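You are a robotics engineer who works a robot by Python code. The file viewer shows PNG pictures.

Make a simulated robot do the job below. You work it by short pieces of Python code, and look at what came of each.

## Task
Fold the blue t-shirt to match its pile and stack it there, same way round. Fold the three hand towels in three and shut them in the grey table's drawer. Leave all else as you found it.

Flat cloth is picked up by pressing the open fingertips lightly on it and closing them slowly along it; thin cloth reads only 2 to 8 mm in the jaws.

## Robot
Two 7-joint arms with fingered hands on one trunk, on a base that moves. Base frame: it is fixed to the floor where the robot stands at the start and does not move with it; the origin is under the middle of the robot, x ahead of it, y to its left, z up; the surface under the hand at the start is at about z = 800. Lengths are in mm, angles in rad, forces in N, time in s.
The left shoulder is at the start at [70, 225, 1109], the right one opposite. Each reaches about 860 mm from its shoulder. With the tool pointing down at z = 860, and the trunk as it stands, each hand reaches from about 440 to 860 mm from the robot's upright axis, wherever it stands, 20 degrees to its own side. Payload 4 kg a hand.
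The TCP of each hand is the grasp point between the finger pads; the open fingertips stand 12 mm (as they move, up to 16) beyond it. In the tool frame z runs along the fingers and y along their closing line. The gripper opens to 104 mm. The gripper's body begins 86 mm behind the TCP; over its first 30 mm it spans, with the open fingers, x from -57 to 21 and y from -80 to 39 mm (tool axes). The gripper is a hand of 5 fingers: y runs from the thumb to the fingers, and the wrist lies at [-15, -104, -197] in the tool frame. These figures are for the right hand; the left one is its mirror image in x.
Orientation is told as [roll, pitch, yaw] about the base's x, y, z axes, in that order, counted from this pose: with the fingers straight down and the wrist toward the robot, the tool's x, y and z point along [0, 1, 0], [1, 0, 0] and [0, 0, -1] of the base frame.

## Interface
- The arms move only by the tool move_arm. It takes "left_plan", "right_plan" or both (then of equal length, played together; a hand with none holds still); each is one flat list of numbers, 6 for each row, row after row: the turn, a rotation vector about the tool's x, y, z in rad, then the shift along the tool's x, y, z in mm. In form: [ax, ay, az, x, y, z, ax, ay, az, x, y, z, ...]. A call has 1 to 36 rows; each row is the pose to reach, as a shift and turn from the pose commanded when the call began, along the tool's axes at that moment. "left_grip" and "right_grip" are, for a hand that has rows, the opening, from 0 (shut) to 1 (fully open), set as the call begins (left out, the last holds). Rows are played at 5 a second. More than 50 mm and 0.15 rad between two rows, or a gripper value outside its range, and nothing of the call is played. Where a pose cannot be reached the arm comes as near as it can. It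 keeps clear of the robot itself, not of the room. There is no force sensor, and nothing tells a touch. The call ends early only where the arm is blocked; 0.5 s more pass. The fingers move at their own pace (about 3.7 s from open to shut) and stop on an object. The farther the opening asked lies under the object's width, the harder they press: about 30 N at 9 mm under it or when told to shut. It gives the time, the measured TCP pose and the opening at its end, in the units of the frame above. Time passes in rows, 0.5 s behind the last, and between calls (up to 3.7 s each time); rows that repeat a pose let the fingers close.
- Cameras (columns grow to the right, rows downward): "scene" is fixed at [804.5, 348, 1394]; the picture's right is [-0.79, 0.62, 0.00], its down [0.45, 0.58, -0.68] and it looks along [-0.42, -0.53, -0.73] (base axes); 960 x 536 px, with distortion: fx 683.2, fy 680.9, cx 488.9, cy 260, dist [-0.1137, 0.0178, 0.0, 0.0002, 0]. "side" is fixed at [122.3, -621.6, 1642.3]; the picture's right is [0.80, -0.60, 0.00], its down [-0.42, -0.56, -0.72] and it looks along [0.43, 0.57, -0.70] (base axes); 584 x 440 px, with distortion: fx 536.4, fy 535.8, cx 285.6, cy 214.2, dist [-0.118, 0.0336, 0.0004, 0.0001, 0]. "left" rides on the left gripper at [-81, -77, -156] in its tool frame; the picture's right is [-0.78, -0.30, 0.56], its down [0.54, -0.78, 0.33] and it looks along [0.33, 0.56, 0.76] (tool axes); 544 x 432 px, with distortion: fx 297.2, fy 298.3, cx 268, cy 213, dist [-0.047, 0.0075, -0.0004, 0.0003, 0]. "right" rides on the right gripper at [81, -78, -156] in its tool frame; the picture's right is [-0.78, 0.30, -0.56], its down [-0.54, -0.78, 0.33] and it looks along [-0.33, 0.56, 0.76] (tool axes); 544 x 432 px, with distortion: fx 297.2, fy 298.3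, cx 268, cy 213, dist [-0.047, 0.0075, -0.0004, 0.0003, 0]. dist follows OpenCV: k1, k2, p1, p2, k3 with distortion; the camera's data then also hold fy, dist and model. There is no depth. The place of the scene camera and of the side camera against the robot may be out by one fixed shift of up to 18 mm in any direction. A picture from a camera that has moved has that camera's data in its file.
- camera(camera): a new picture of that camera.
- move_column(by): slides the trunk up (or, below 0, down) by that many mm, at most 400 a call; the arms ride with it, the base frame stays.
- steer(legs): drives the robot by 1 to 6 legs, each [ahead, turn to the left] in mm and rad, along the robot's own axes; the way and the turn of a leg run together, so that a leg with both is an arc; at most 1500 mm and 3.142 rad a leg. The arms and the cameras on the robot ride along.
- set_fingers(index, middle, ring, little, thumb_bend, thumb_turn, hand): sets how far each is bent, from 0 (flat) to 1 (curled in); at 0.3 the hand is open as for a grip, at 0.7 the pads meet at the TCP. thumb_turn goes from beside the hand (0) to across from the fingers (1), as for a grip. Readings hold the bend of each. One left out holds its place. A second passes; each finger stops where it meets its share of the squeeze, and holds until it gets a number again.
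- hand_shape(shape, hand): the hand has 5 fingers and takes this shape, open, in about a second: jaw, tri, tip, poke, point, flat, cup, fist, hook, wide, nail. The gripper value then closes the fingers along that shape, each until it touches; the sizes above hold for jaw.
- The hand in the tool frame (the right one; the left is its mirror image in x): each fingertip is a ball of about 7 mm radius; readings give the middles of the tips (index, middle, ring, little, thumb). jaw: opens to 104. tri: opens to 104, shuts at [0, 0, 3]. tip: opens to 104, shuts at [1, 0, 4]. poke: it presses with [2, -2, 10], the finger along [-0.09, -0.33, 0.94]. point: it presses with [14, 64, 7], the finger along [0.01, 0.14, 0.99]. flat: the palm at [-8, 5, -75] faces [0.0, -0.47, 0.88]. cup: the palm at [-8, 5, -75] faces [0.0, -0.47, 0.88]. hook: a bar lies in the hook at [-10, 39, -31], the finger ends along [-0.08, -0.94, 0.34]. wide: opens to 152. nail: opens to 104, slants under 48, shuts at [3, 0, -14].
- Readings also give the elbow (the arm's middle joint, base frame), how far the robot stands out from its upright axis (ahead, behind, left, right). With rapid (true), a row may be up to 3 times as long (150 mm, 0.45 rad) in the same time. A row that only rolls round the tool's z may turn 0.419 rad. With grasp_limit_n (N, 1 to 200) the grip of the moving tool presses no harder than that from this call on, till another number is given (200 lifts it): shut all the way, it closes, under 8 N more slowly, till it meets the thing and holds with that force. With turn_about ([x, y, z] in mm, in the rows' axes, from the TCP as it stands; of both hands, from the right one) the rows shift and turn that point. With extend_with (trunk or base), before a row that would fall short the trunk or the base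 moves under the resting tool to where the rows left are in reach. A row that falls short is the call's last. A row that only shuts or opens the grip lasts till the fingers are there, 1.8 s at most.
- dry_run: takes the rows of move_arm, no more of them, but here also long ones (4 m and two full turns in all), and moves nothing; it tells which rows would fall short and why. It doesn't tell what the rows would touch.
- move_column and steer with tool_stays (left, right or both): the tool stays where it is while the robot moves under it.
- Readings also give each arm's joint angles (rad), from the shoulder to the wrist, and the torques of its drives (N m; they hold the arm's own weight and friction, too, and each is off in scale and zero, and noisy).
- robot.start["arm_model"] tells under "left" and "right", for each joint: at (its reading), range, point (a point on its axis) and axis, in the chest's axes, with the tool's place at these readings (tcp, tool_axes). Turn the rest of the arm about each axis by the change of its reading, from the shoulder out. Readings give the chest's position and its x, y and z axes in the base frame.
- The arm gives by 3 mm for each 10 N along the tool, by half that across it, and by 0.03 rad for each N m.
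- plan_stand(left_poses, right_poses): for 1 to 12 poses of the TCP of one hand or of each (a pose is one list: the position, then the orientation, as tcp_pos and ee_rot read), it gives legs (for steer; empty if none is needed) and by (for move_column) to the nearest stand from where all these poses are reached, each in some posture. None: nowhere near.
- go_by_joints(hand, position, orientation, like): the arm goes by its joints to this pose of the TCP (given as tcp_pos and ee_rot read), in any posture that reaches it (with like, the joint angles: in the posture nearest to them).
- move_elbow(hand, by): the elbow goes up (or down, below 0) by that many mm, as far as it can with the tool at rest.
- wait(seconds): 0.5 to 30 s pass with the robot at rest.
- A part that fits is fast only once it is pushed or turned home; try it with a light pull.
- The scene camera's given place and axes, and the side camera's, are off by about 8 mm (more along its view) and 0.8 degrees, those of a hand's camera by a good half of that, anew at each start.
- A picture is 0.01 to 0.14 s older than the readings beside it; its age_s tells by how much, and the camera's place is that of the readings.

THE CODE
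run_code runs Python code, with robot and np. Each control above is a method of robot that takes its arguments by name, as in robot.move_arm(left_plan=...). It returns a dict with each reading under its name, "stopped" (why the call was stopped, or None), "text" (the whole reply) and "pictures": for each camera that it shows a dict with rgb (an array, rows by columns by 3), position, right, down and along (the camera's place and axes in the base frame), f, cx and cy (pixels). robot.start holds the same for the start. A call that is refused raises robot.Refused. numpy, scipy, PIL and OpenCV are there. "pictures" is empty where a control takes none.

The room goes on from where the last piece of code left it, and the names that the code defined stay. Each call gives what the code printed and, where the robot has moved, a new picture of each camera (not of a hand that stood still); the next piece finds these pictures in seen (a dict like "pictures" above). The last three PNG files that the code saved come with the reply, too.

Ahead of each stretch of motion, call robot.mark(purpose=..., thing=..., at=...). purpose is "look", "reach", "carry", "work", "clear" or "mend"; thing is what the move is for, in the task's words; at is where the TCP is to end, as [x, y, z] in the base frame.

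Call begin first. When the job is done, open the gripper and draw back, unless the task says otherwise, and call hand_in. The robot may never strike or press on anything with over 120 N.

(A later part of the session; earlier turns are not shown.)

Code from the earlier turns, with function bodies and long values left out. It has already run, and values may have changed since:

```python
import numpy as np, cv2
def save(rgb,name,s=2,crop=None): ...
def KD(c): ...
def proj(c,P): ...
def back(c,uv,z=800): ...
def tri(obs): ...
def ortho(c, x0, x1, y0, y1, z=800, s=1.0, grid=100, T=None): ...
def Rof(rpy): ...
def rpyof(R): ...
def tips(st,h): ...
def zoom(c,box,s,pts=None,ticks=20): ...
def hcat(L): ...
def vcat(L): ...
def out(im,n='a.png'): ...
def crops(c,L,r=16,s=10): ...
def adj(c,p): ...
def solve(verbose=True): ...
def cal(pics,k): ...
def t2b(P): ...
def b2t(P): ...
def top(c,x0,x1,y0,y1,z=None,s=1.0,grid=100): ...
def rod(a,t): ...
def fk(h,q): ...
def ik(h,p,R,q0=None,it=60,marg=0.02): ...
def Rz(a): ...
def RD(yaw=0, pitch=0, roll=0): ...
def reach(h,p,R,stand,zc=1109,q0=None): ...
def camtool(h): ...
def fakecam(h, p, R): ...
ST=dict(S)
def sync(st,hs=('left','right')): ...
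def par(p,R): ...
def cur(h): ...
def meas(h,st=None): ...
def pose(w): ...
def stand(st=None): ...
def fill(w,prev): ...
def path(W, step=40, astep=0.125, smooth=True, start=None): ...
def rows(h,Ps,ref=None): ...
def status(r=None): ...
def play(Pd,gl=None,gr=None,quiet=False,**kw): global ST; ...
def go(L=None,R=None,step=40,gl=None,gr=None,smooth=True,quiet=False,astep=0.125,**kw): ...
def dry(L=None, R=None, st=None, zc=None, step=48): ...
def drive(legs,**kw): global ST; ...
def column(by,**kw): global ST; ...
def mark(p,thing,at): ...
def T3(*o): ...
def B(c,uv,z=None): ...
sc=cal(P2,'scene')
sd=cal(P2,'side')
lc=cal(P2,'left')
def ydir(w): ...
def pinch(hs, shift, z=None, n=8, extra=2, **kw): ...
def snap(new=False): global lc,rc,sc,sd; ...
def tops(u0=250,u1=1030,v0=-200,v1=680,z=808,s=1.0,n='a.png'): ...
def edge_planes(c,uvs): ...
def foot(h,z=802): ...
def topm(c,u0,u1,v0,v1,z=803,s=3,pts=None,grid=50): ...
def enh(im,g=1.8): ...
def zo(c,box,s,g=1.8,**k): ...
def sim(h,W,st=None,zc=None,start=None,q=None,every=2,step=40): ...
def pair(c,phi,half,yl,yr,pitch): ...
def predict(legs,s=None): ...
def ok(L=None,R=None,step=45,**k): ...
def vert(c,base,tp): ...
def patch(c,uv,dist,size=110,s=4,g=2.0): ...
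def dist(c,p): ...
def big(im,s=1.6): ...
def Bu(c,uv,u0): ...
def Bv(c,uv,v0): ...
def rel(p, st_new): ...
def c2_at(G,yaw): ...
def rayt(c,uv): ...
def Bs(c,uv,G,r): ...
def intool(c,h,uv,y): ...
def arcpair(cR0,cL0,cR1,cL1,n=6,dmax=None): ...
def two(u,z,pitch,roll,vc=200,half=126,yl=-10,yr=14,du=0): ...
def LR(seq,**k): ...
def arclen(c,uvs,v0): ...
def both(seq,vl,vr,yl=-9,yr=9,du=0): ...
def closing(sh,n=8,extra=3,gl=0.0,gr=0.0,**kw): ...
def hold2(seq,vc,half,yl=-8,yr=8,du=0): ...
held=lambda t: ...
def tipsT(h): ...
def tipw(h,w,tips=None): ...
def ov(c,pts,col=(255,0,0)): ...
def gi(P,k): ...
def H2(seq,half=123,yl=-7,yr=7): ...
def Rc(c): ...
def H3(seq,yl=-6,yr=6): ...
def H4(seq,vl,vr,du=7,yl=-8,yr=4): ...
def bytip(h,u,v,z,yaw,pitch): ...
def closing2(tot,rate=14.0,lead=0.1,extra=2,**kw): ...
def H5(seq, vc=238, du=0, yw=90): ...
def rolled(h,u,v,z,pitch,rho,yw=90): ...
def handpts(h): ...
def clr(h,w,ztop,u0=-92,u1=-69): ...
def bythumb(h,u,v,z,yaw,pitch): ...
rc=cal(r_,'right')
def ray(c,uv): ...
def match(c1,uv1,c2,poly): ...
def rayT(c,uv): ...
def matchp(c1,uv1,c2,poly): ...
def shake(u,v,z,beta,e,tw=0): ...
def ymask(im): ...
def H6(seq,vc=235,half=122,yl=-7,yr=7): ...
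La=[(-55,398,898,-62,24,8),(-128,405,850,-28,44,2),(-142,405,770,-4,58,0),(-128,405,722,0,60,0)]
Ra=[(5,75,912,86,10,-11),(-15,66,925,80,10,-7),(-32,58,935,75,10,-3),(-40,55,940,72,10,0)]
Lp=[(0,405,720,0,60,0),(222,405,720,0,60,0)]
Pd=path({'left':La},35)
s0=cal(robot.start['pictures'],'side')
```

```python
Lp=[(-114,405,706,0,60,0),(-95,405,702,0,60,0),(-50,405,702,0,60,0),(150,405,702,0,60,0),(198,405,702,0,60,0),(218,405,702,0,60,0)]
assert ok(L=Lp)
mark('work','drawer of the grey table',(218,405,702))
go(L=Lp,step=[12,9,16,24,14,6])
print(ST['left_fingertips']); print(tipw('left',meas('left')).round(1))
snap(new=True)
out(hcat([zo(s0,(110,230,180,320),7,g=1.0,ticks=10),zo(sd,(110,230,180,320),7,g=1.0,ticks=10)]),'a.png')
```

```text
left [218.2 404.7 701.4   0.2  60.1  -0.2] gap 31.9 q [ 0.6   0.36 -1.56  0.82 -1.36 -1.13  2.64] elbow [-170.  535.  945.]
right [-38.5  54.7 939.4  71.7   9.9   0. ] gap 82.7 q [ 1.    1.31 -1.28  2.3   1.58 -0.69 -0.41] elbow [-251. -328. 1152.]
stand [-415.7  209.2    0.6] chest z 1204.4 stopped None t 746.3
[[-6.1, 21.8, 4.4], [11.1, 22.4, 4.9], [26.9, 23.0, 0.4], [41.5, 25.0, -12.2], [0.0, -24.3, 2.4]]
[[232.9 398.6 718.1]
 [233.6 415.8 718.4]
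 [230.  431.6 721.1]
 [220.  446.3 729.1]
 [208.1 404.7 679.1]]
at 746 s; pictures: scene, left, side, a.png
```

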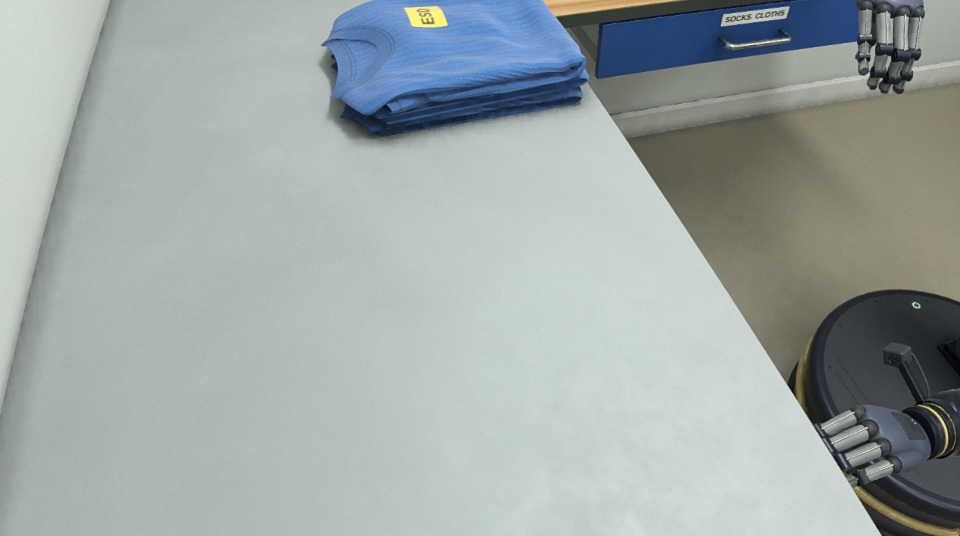

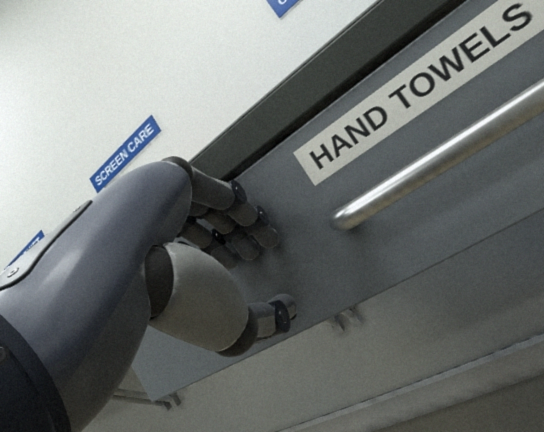

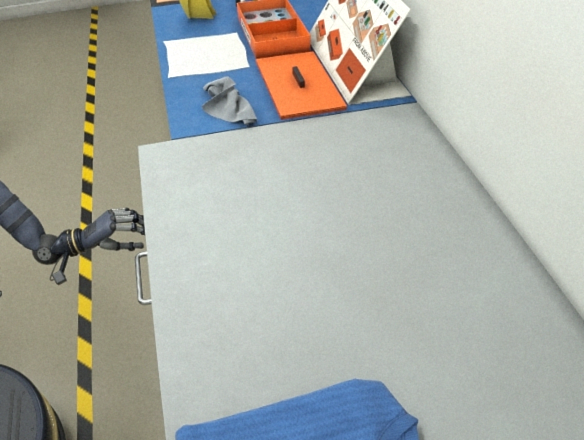

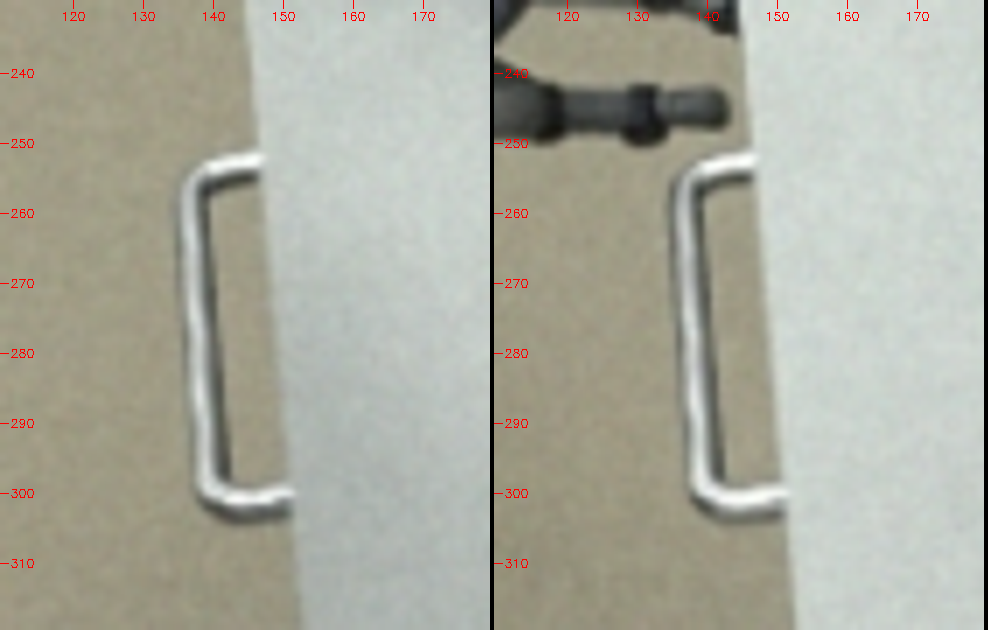

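```python
def prof(c):
    g=c['rgb'].astype(float); return np.array([g[y,128:147,2] for y in range(262,294)])
a,b=prof(s0),prof(sd)
def cen(p):
    q=p-np.median(p[:,:4]); q=np.clip(q-15,0,None); x=np.arange(p.shape[1]); return (q*x).sum()/q.sum()
print(cen(a),cen(b))
def edge(c):
    g=c['rgb'].astype(float)[:,:,2]; o=[]
    for y in range(310,350):
        p=g[y,146:164]; lo,hi=np.median(p[:3]),np.median(p[-3:]); o.append(((hi-p)/(hi-lo)).sum())
    return np.mean(o)
print(edge(s0),edge(sd))
print(proj(sd,t2b(np.array([[201.5,280,705],[202.5,280,705.]]))))
```

```text
9.610481586402265 9.840468349798757
8.4931127152448 8.111375485822961
[[138.77 277.56]
 [139.22 277.47]]
at 746 s; pictures: none, as the robot has not moved
```

```python
go(L=[(221,405,702,0,60,0)],step=3)
print(tipw('left',meas('left')).round(1))
sdp=cal({'side':robot.camera(camera='side')['pictures']['side']},'side'); print(cen(prof(sdp)),edge(sdp))
Lb=[(190,405,703,0,60,0)]; Lc=[(130,408,720,0,57,0),(50,415,790,0,48,0),(10,420,880,0,40,0)]
assert ok(L=Lb+Lc)
mark('clear','drawer of the grey table',(10,420,880))
go(L=Lb,step=16,quiet=True)
go(L=Lc,step=38,gl=0.8)
snap(new=True)
print(cen(prof(sd)),edge(sd))
out(hcat([zo(s0,(110,230,180,320),7,g=1.0,ticks=10),zo(sd,(110,230,180,320),7,g=1.0,ticks=10)]),'a.png')
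```

```text
left [219.4 404.7 702.5   0.3  60.2  -0.3] gap 31.9 q [ 0.61  0.36 -1.56  0.81 -1.36 -1.13  2.65] elbow [-170.  535.  945.]
right [-39.2  54.9 939.7  71.8   9.9  -0.1] gap 82.7 q [ 1.    1.31 -1.28  2.3   1.58 -0.69 -0.41] elbow [-250. -327. 1152.]
stand [-415.8  209.1    0.6] chest z 1204.4 stopped None t 746.7
[[233.  398.9 719.1]
 [233.  415.4 720. ]
 [231.1 431.6 722.2]
 [221.1 446.2 730.2]
 [209.4 404.6 680.2]]
9.834021779947427 8.157793251249885
left [ 12.  419.4 879.7   0.1  40.    0.2] gap 82.1 q [ 0.54  1.1  -1.54  2.34 -0.81 -1.33  1.79] elbow [-264.  721. 1061.]
right [-37.8  55.1 938.9  71.8   9.9   0. ] gap 82.7 q [ 0.99  1.3  -1.28  2.3   1.58 -0.69 -0.41] elbow [-250. -327. 1152.]
stand [-415.7  209.2    0.6] chest z 1205.0 stopped None t 749.4
9.726304579339724 8.216666150784441
at 749 s; pictures: scene, left, side, a.png
```

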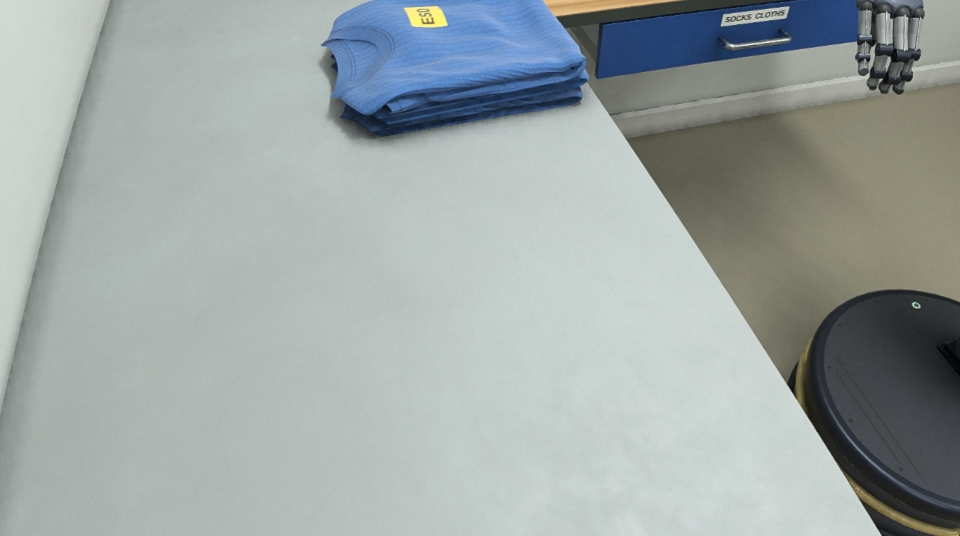

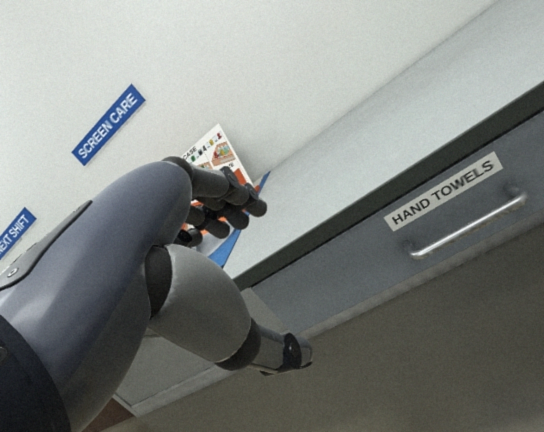

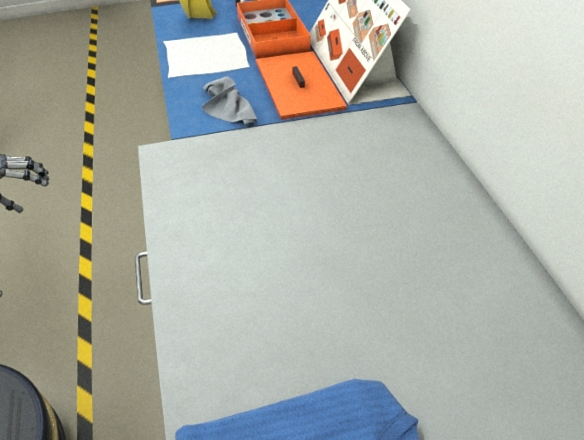

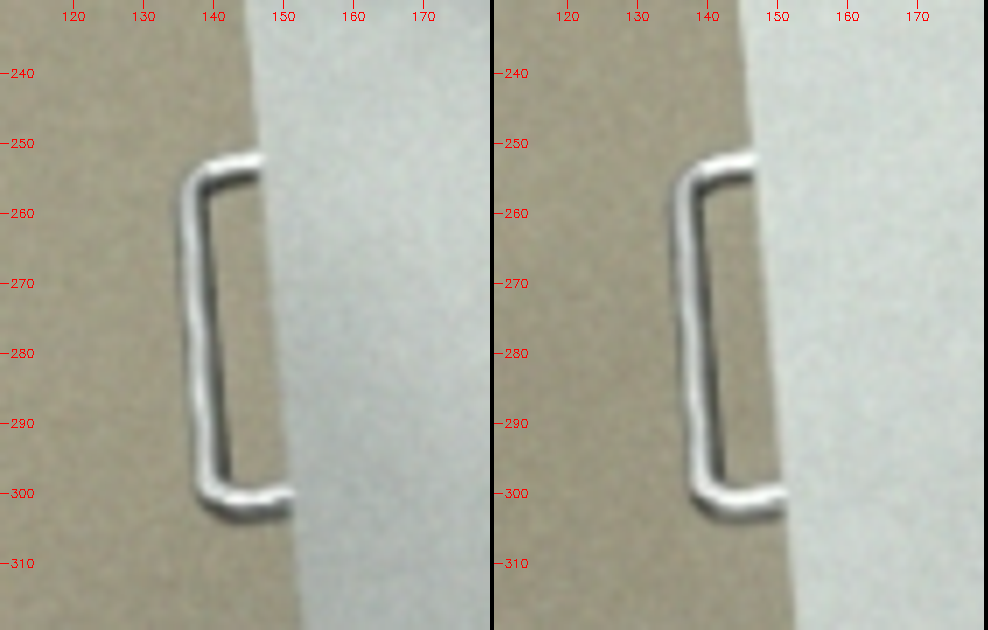

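```python
c0=cal(robot.start['pictures'],'scene')
out(vcat([c0['rgb'],sc['rgb']]),'a.png')
out(hcat([s0['rgb'],sd['rgb']]),'b.png')
out(vcat([zo(c0,(300,0,620,160),3,g=1.0),zo(sc,(300,0,620,160),3,g=1.0)]),'c.png')
```

```text
at 749 s; pictures: a.png, b.png, c.png
```

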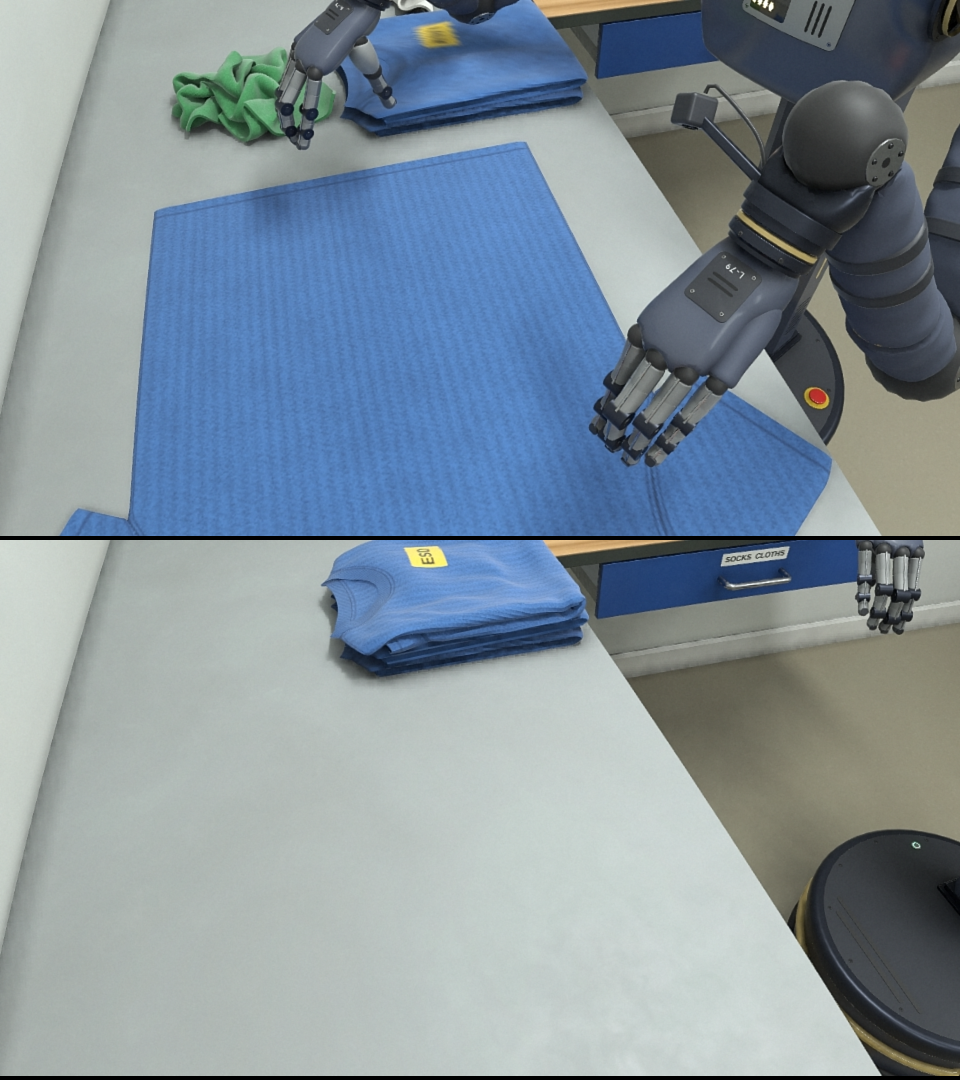

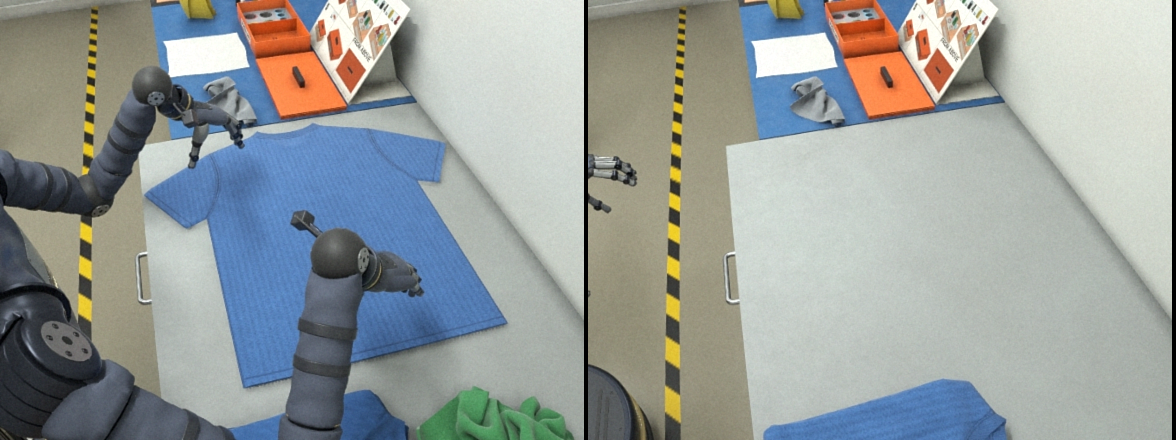

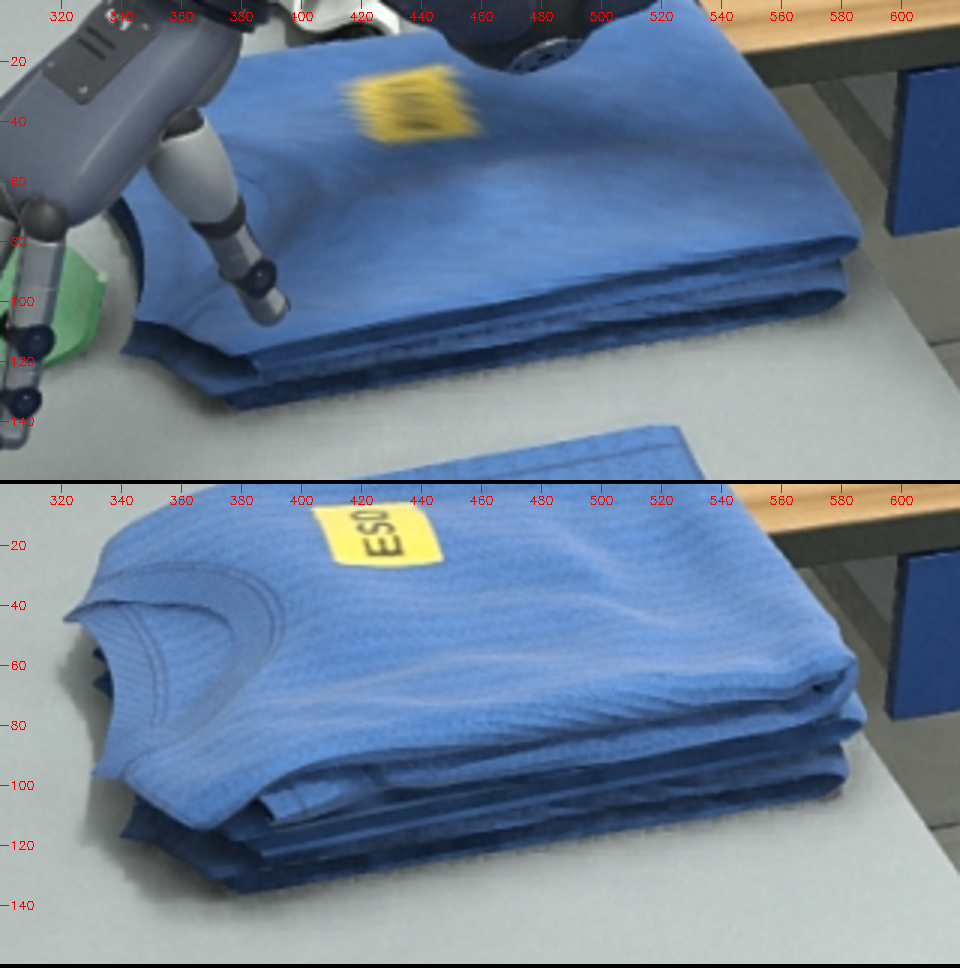

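Request:
hand_in()

```text
Handed in.
```

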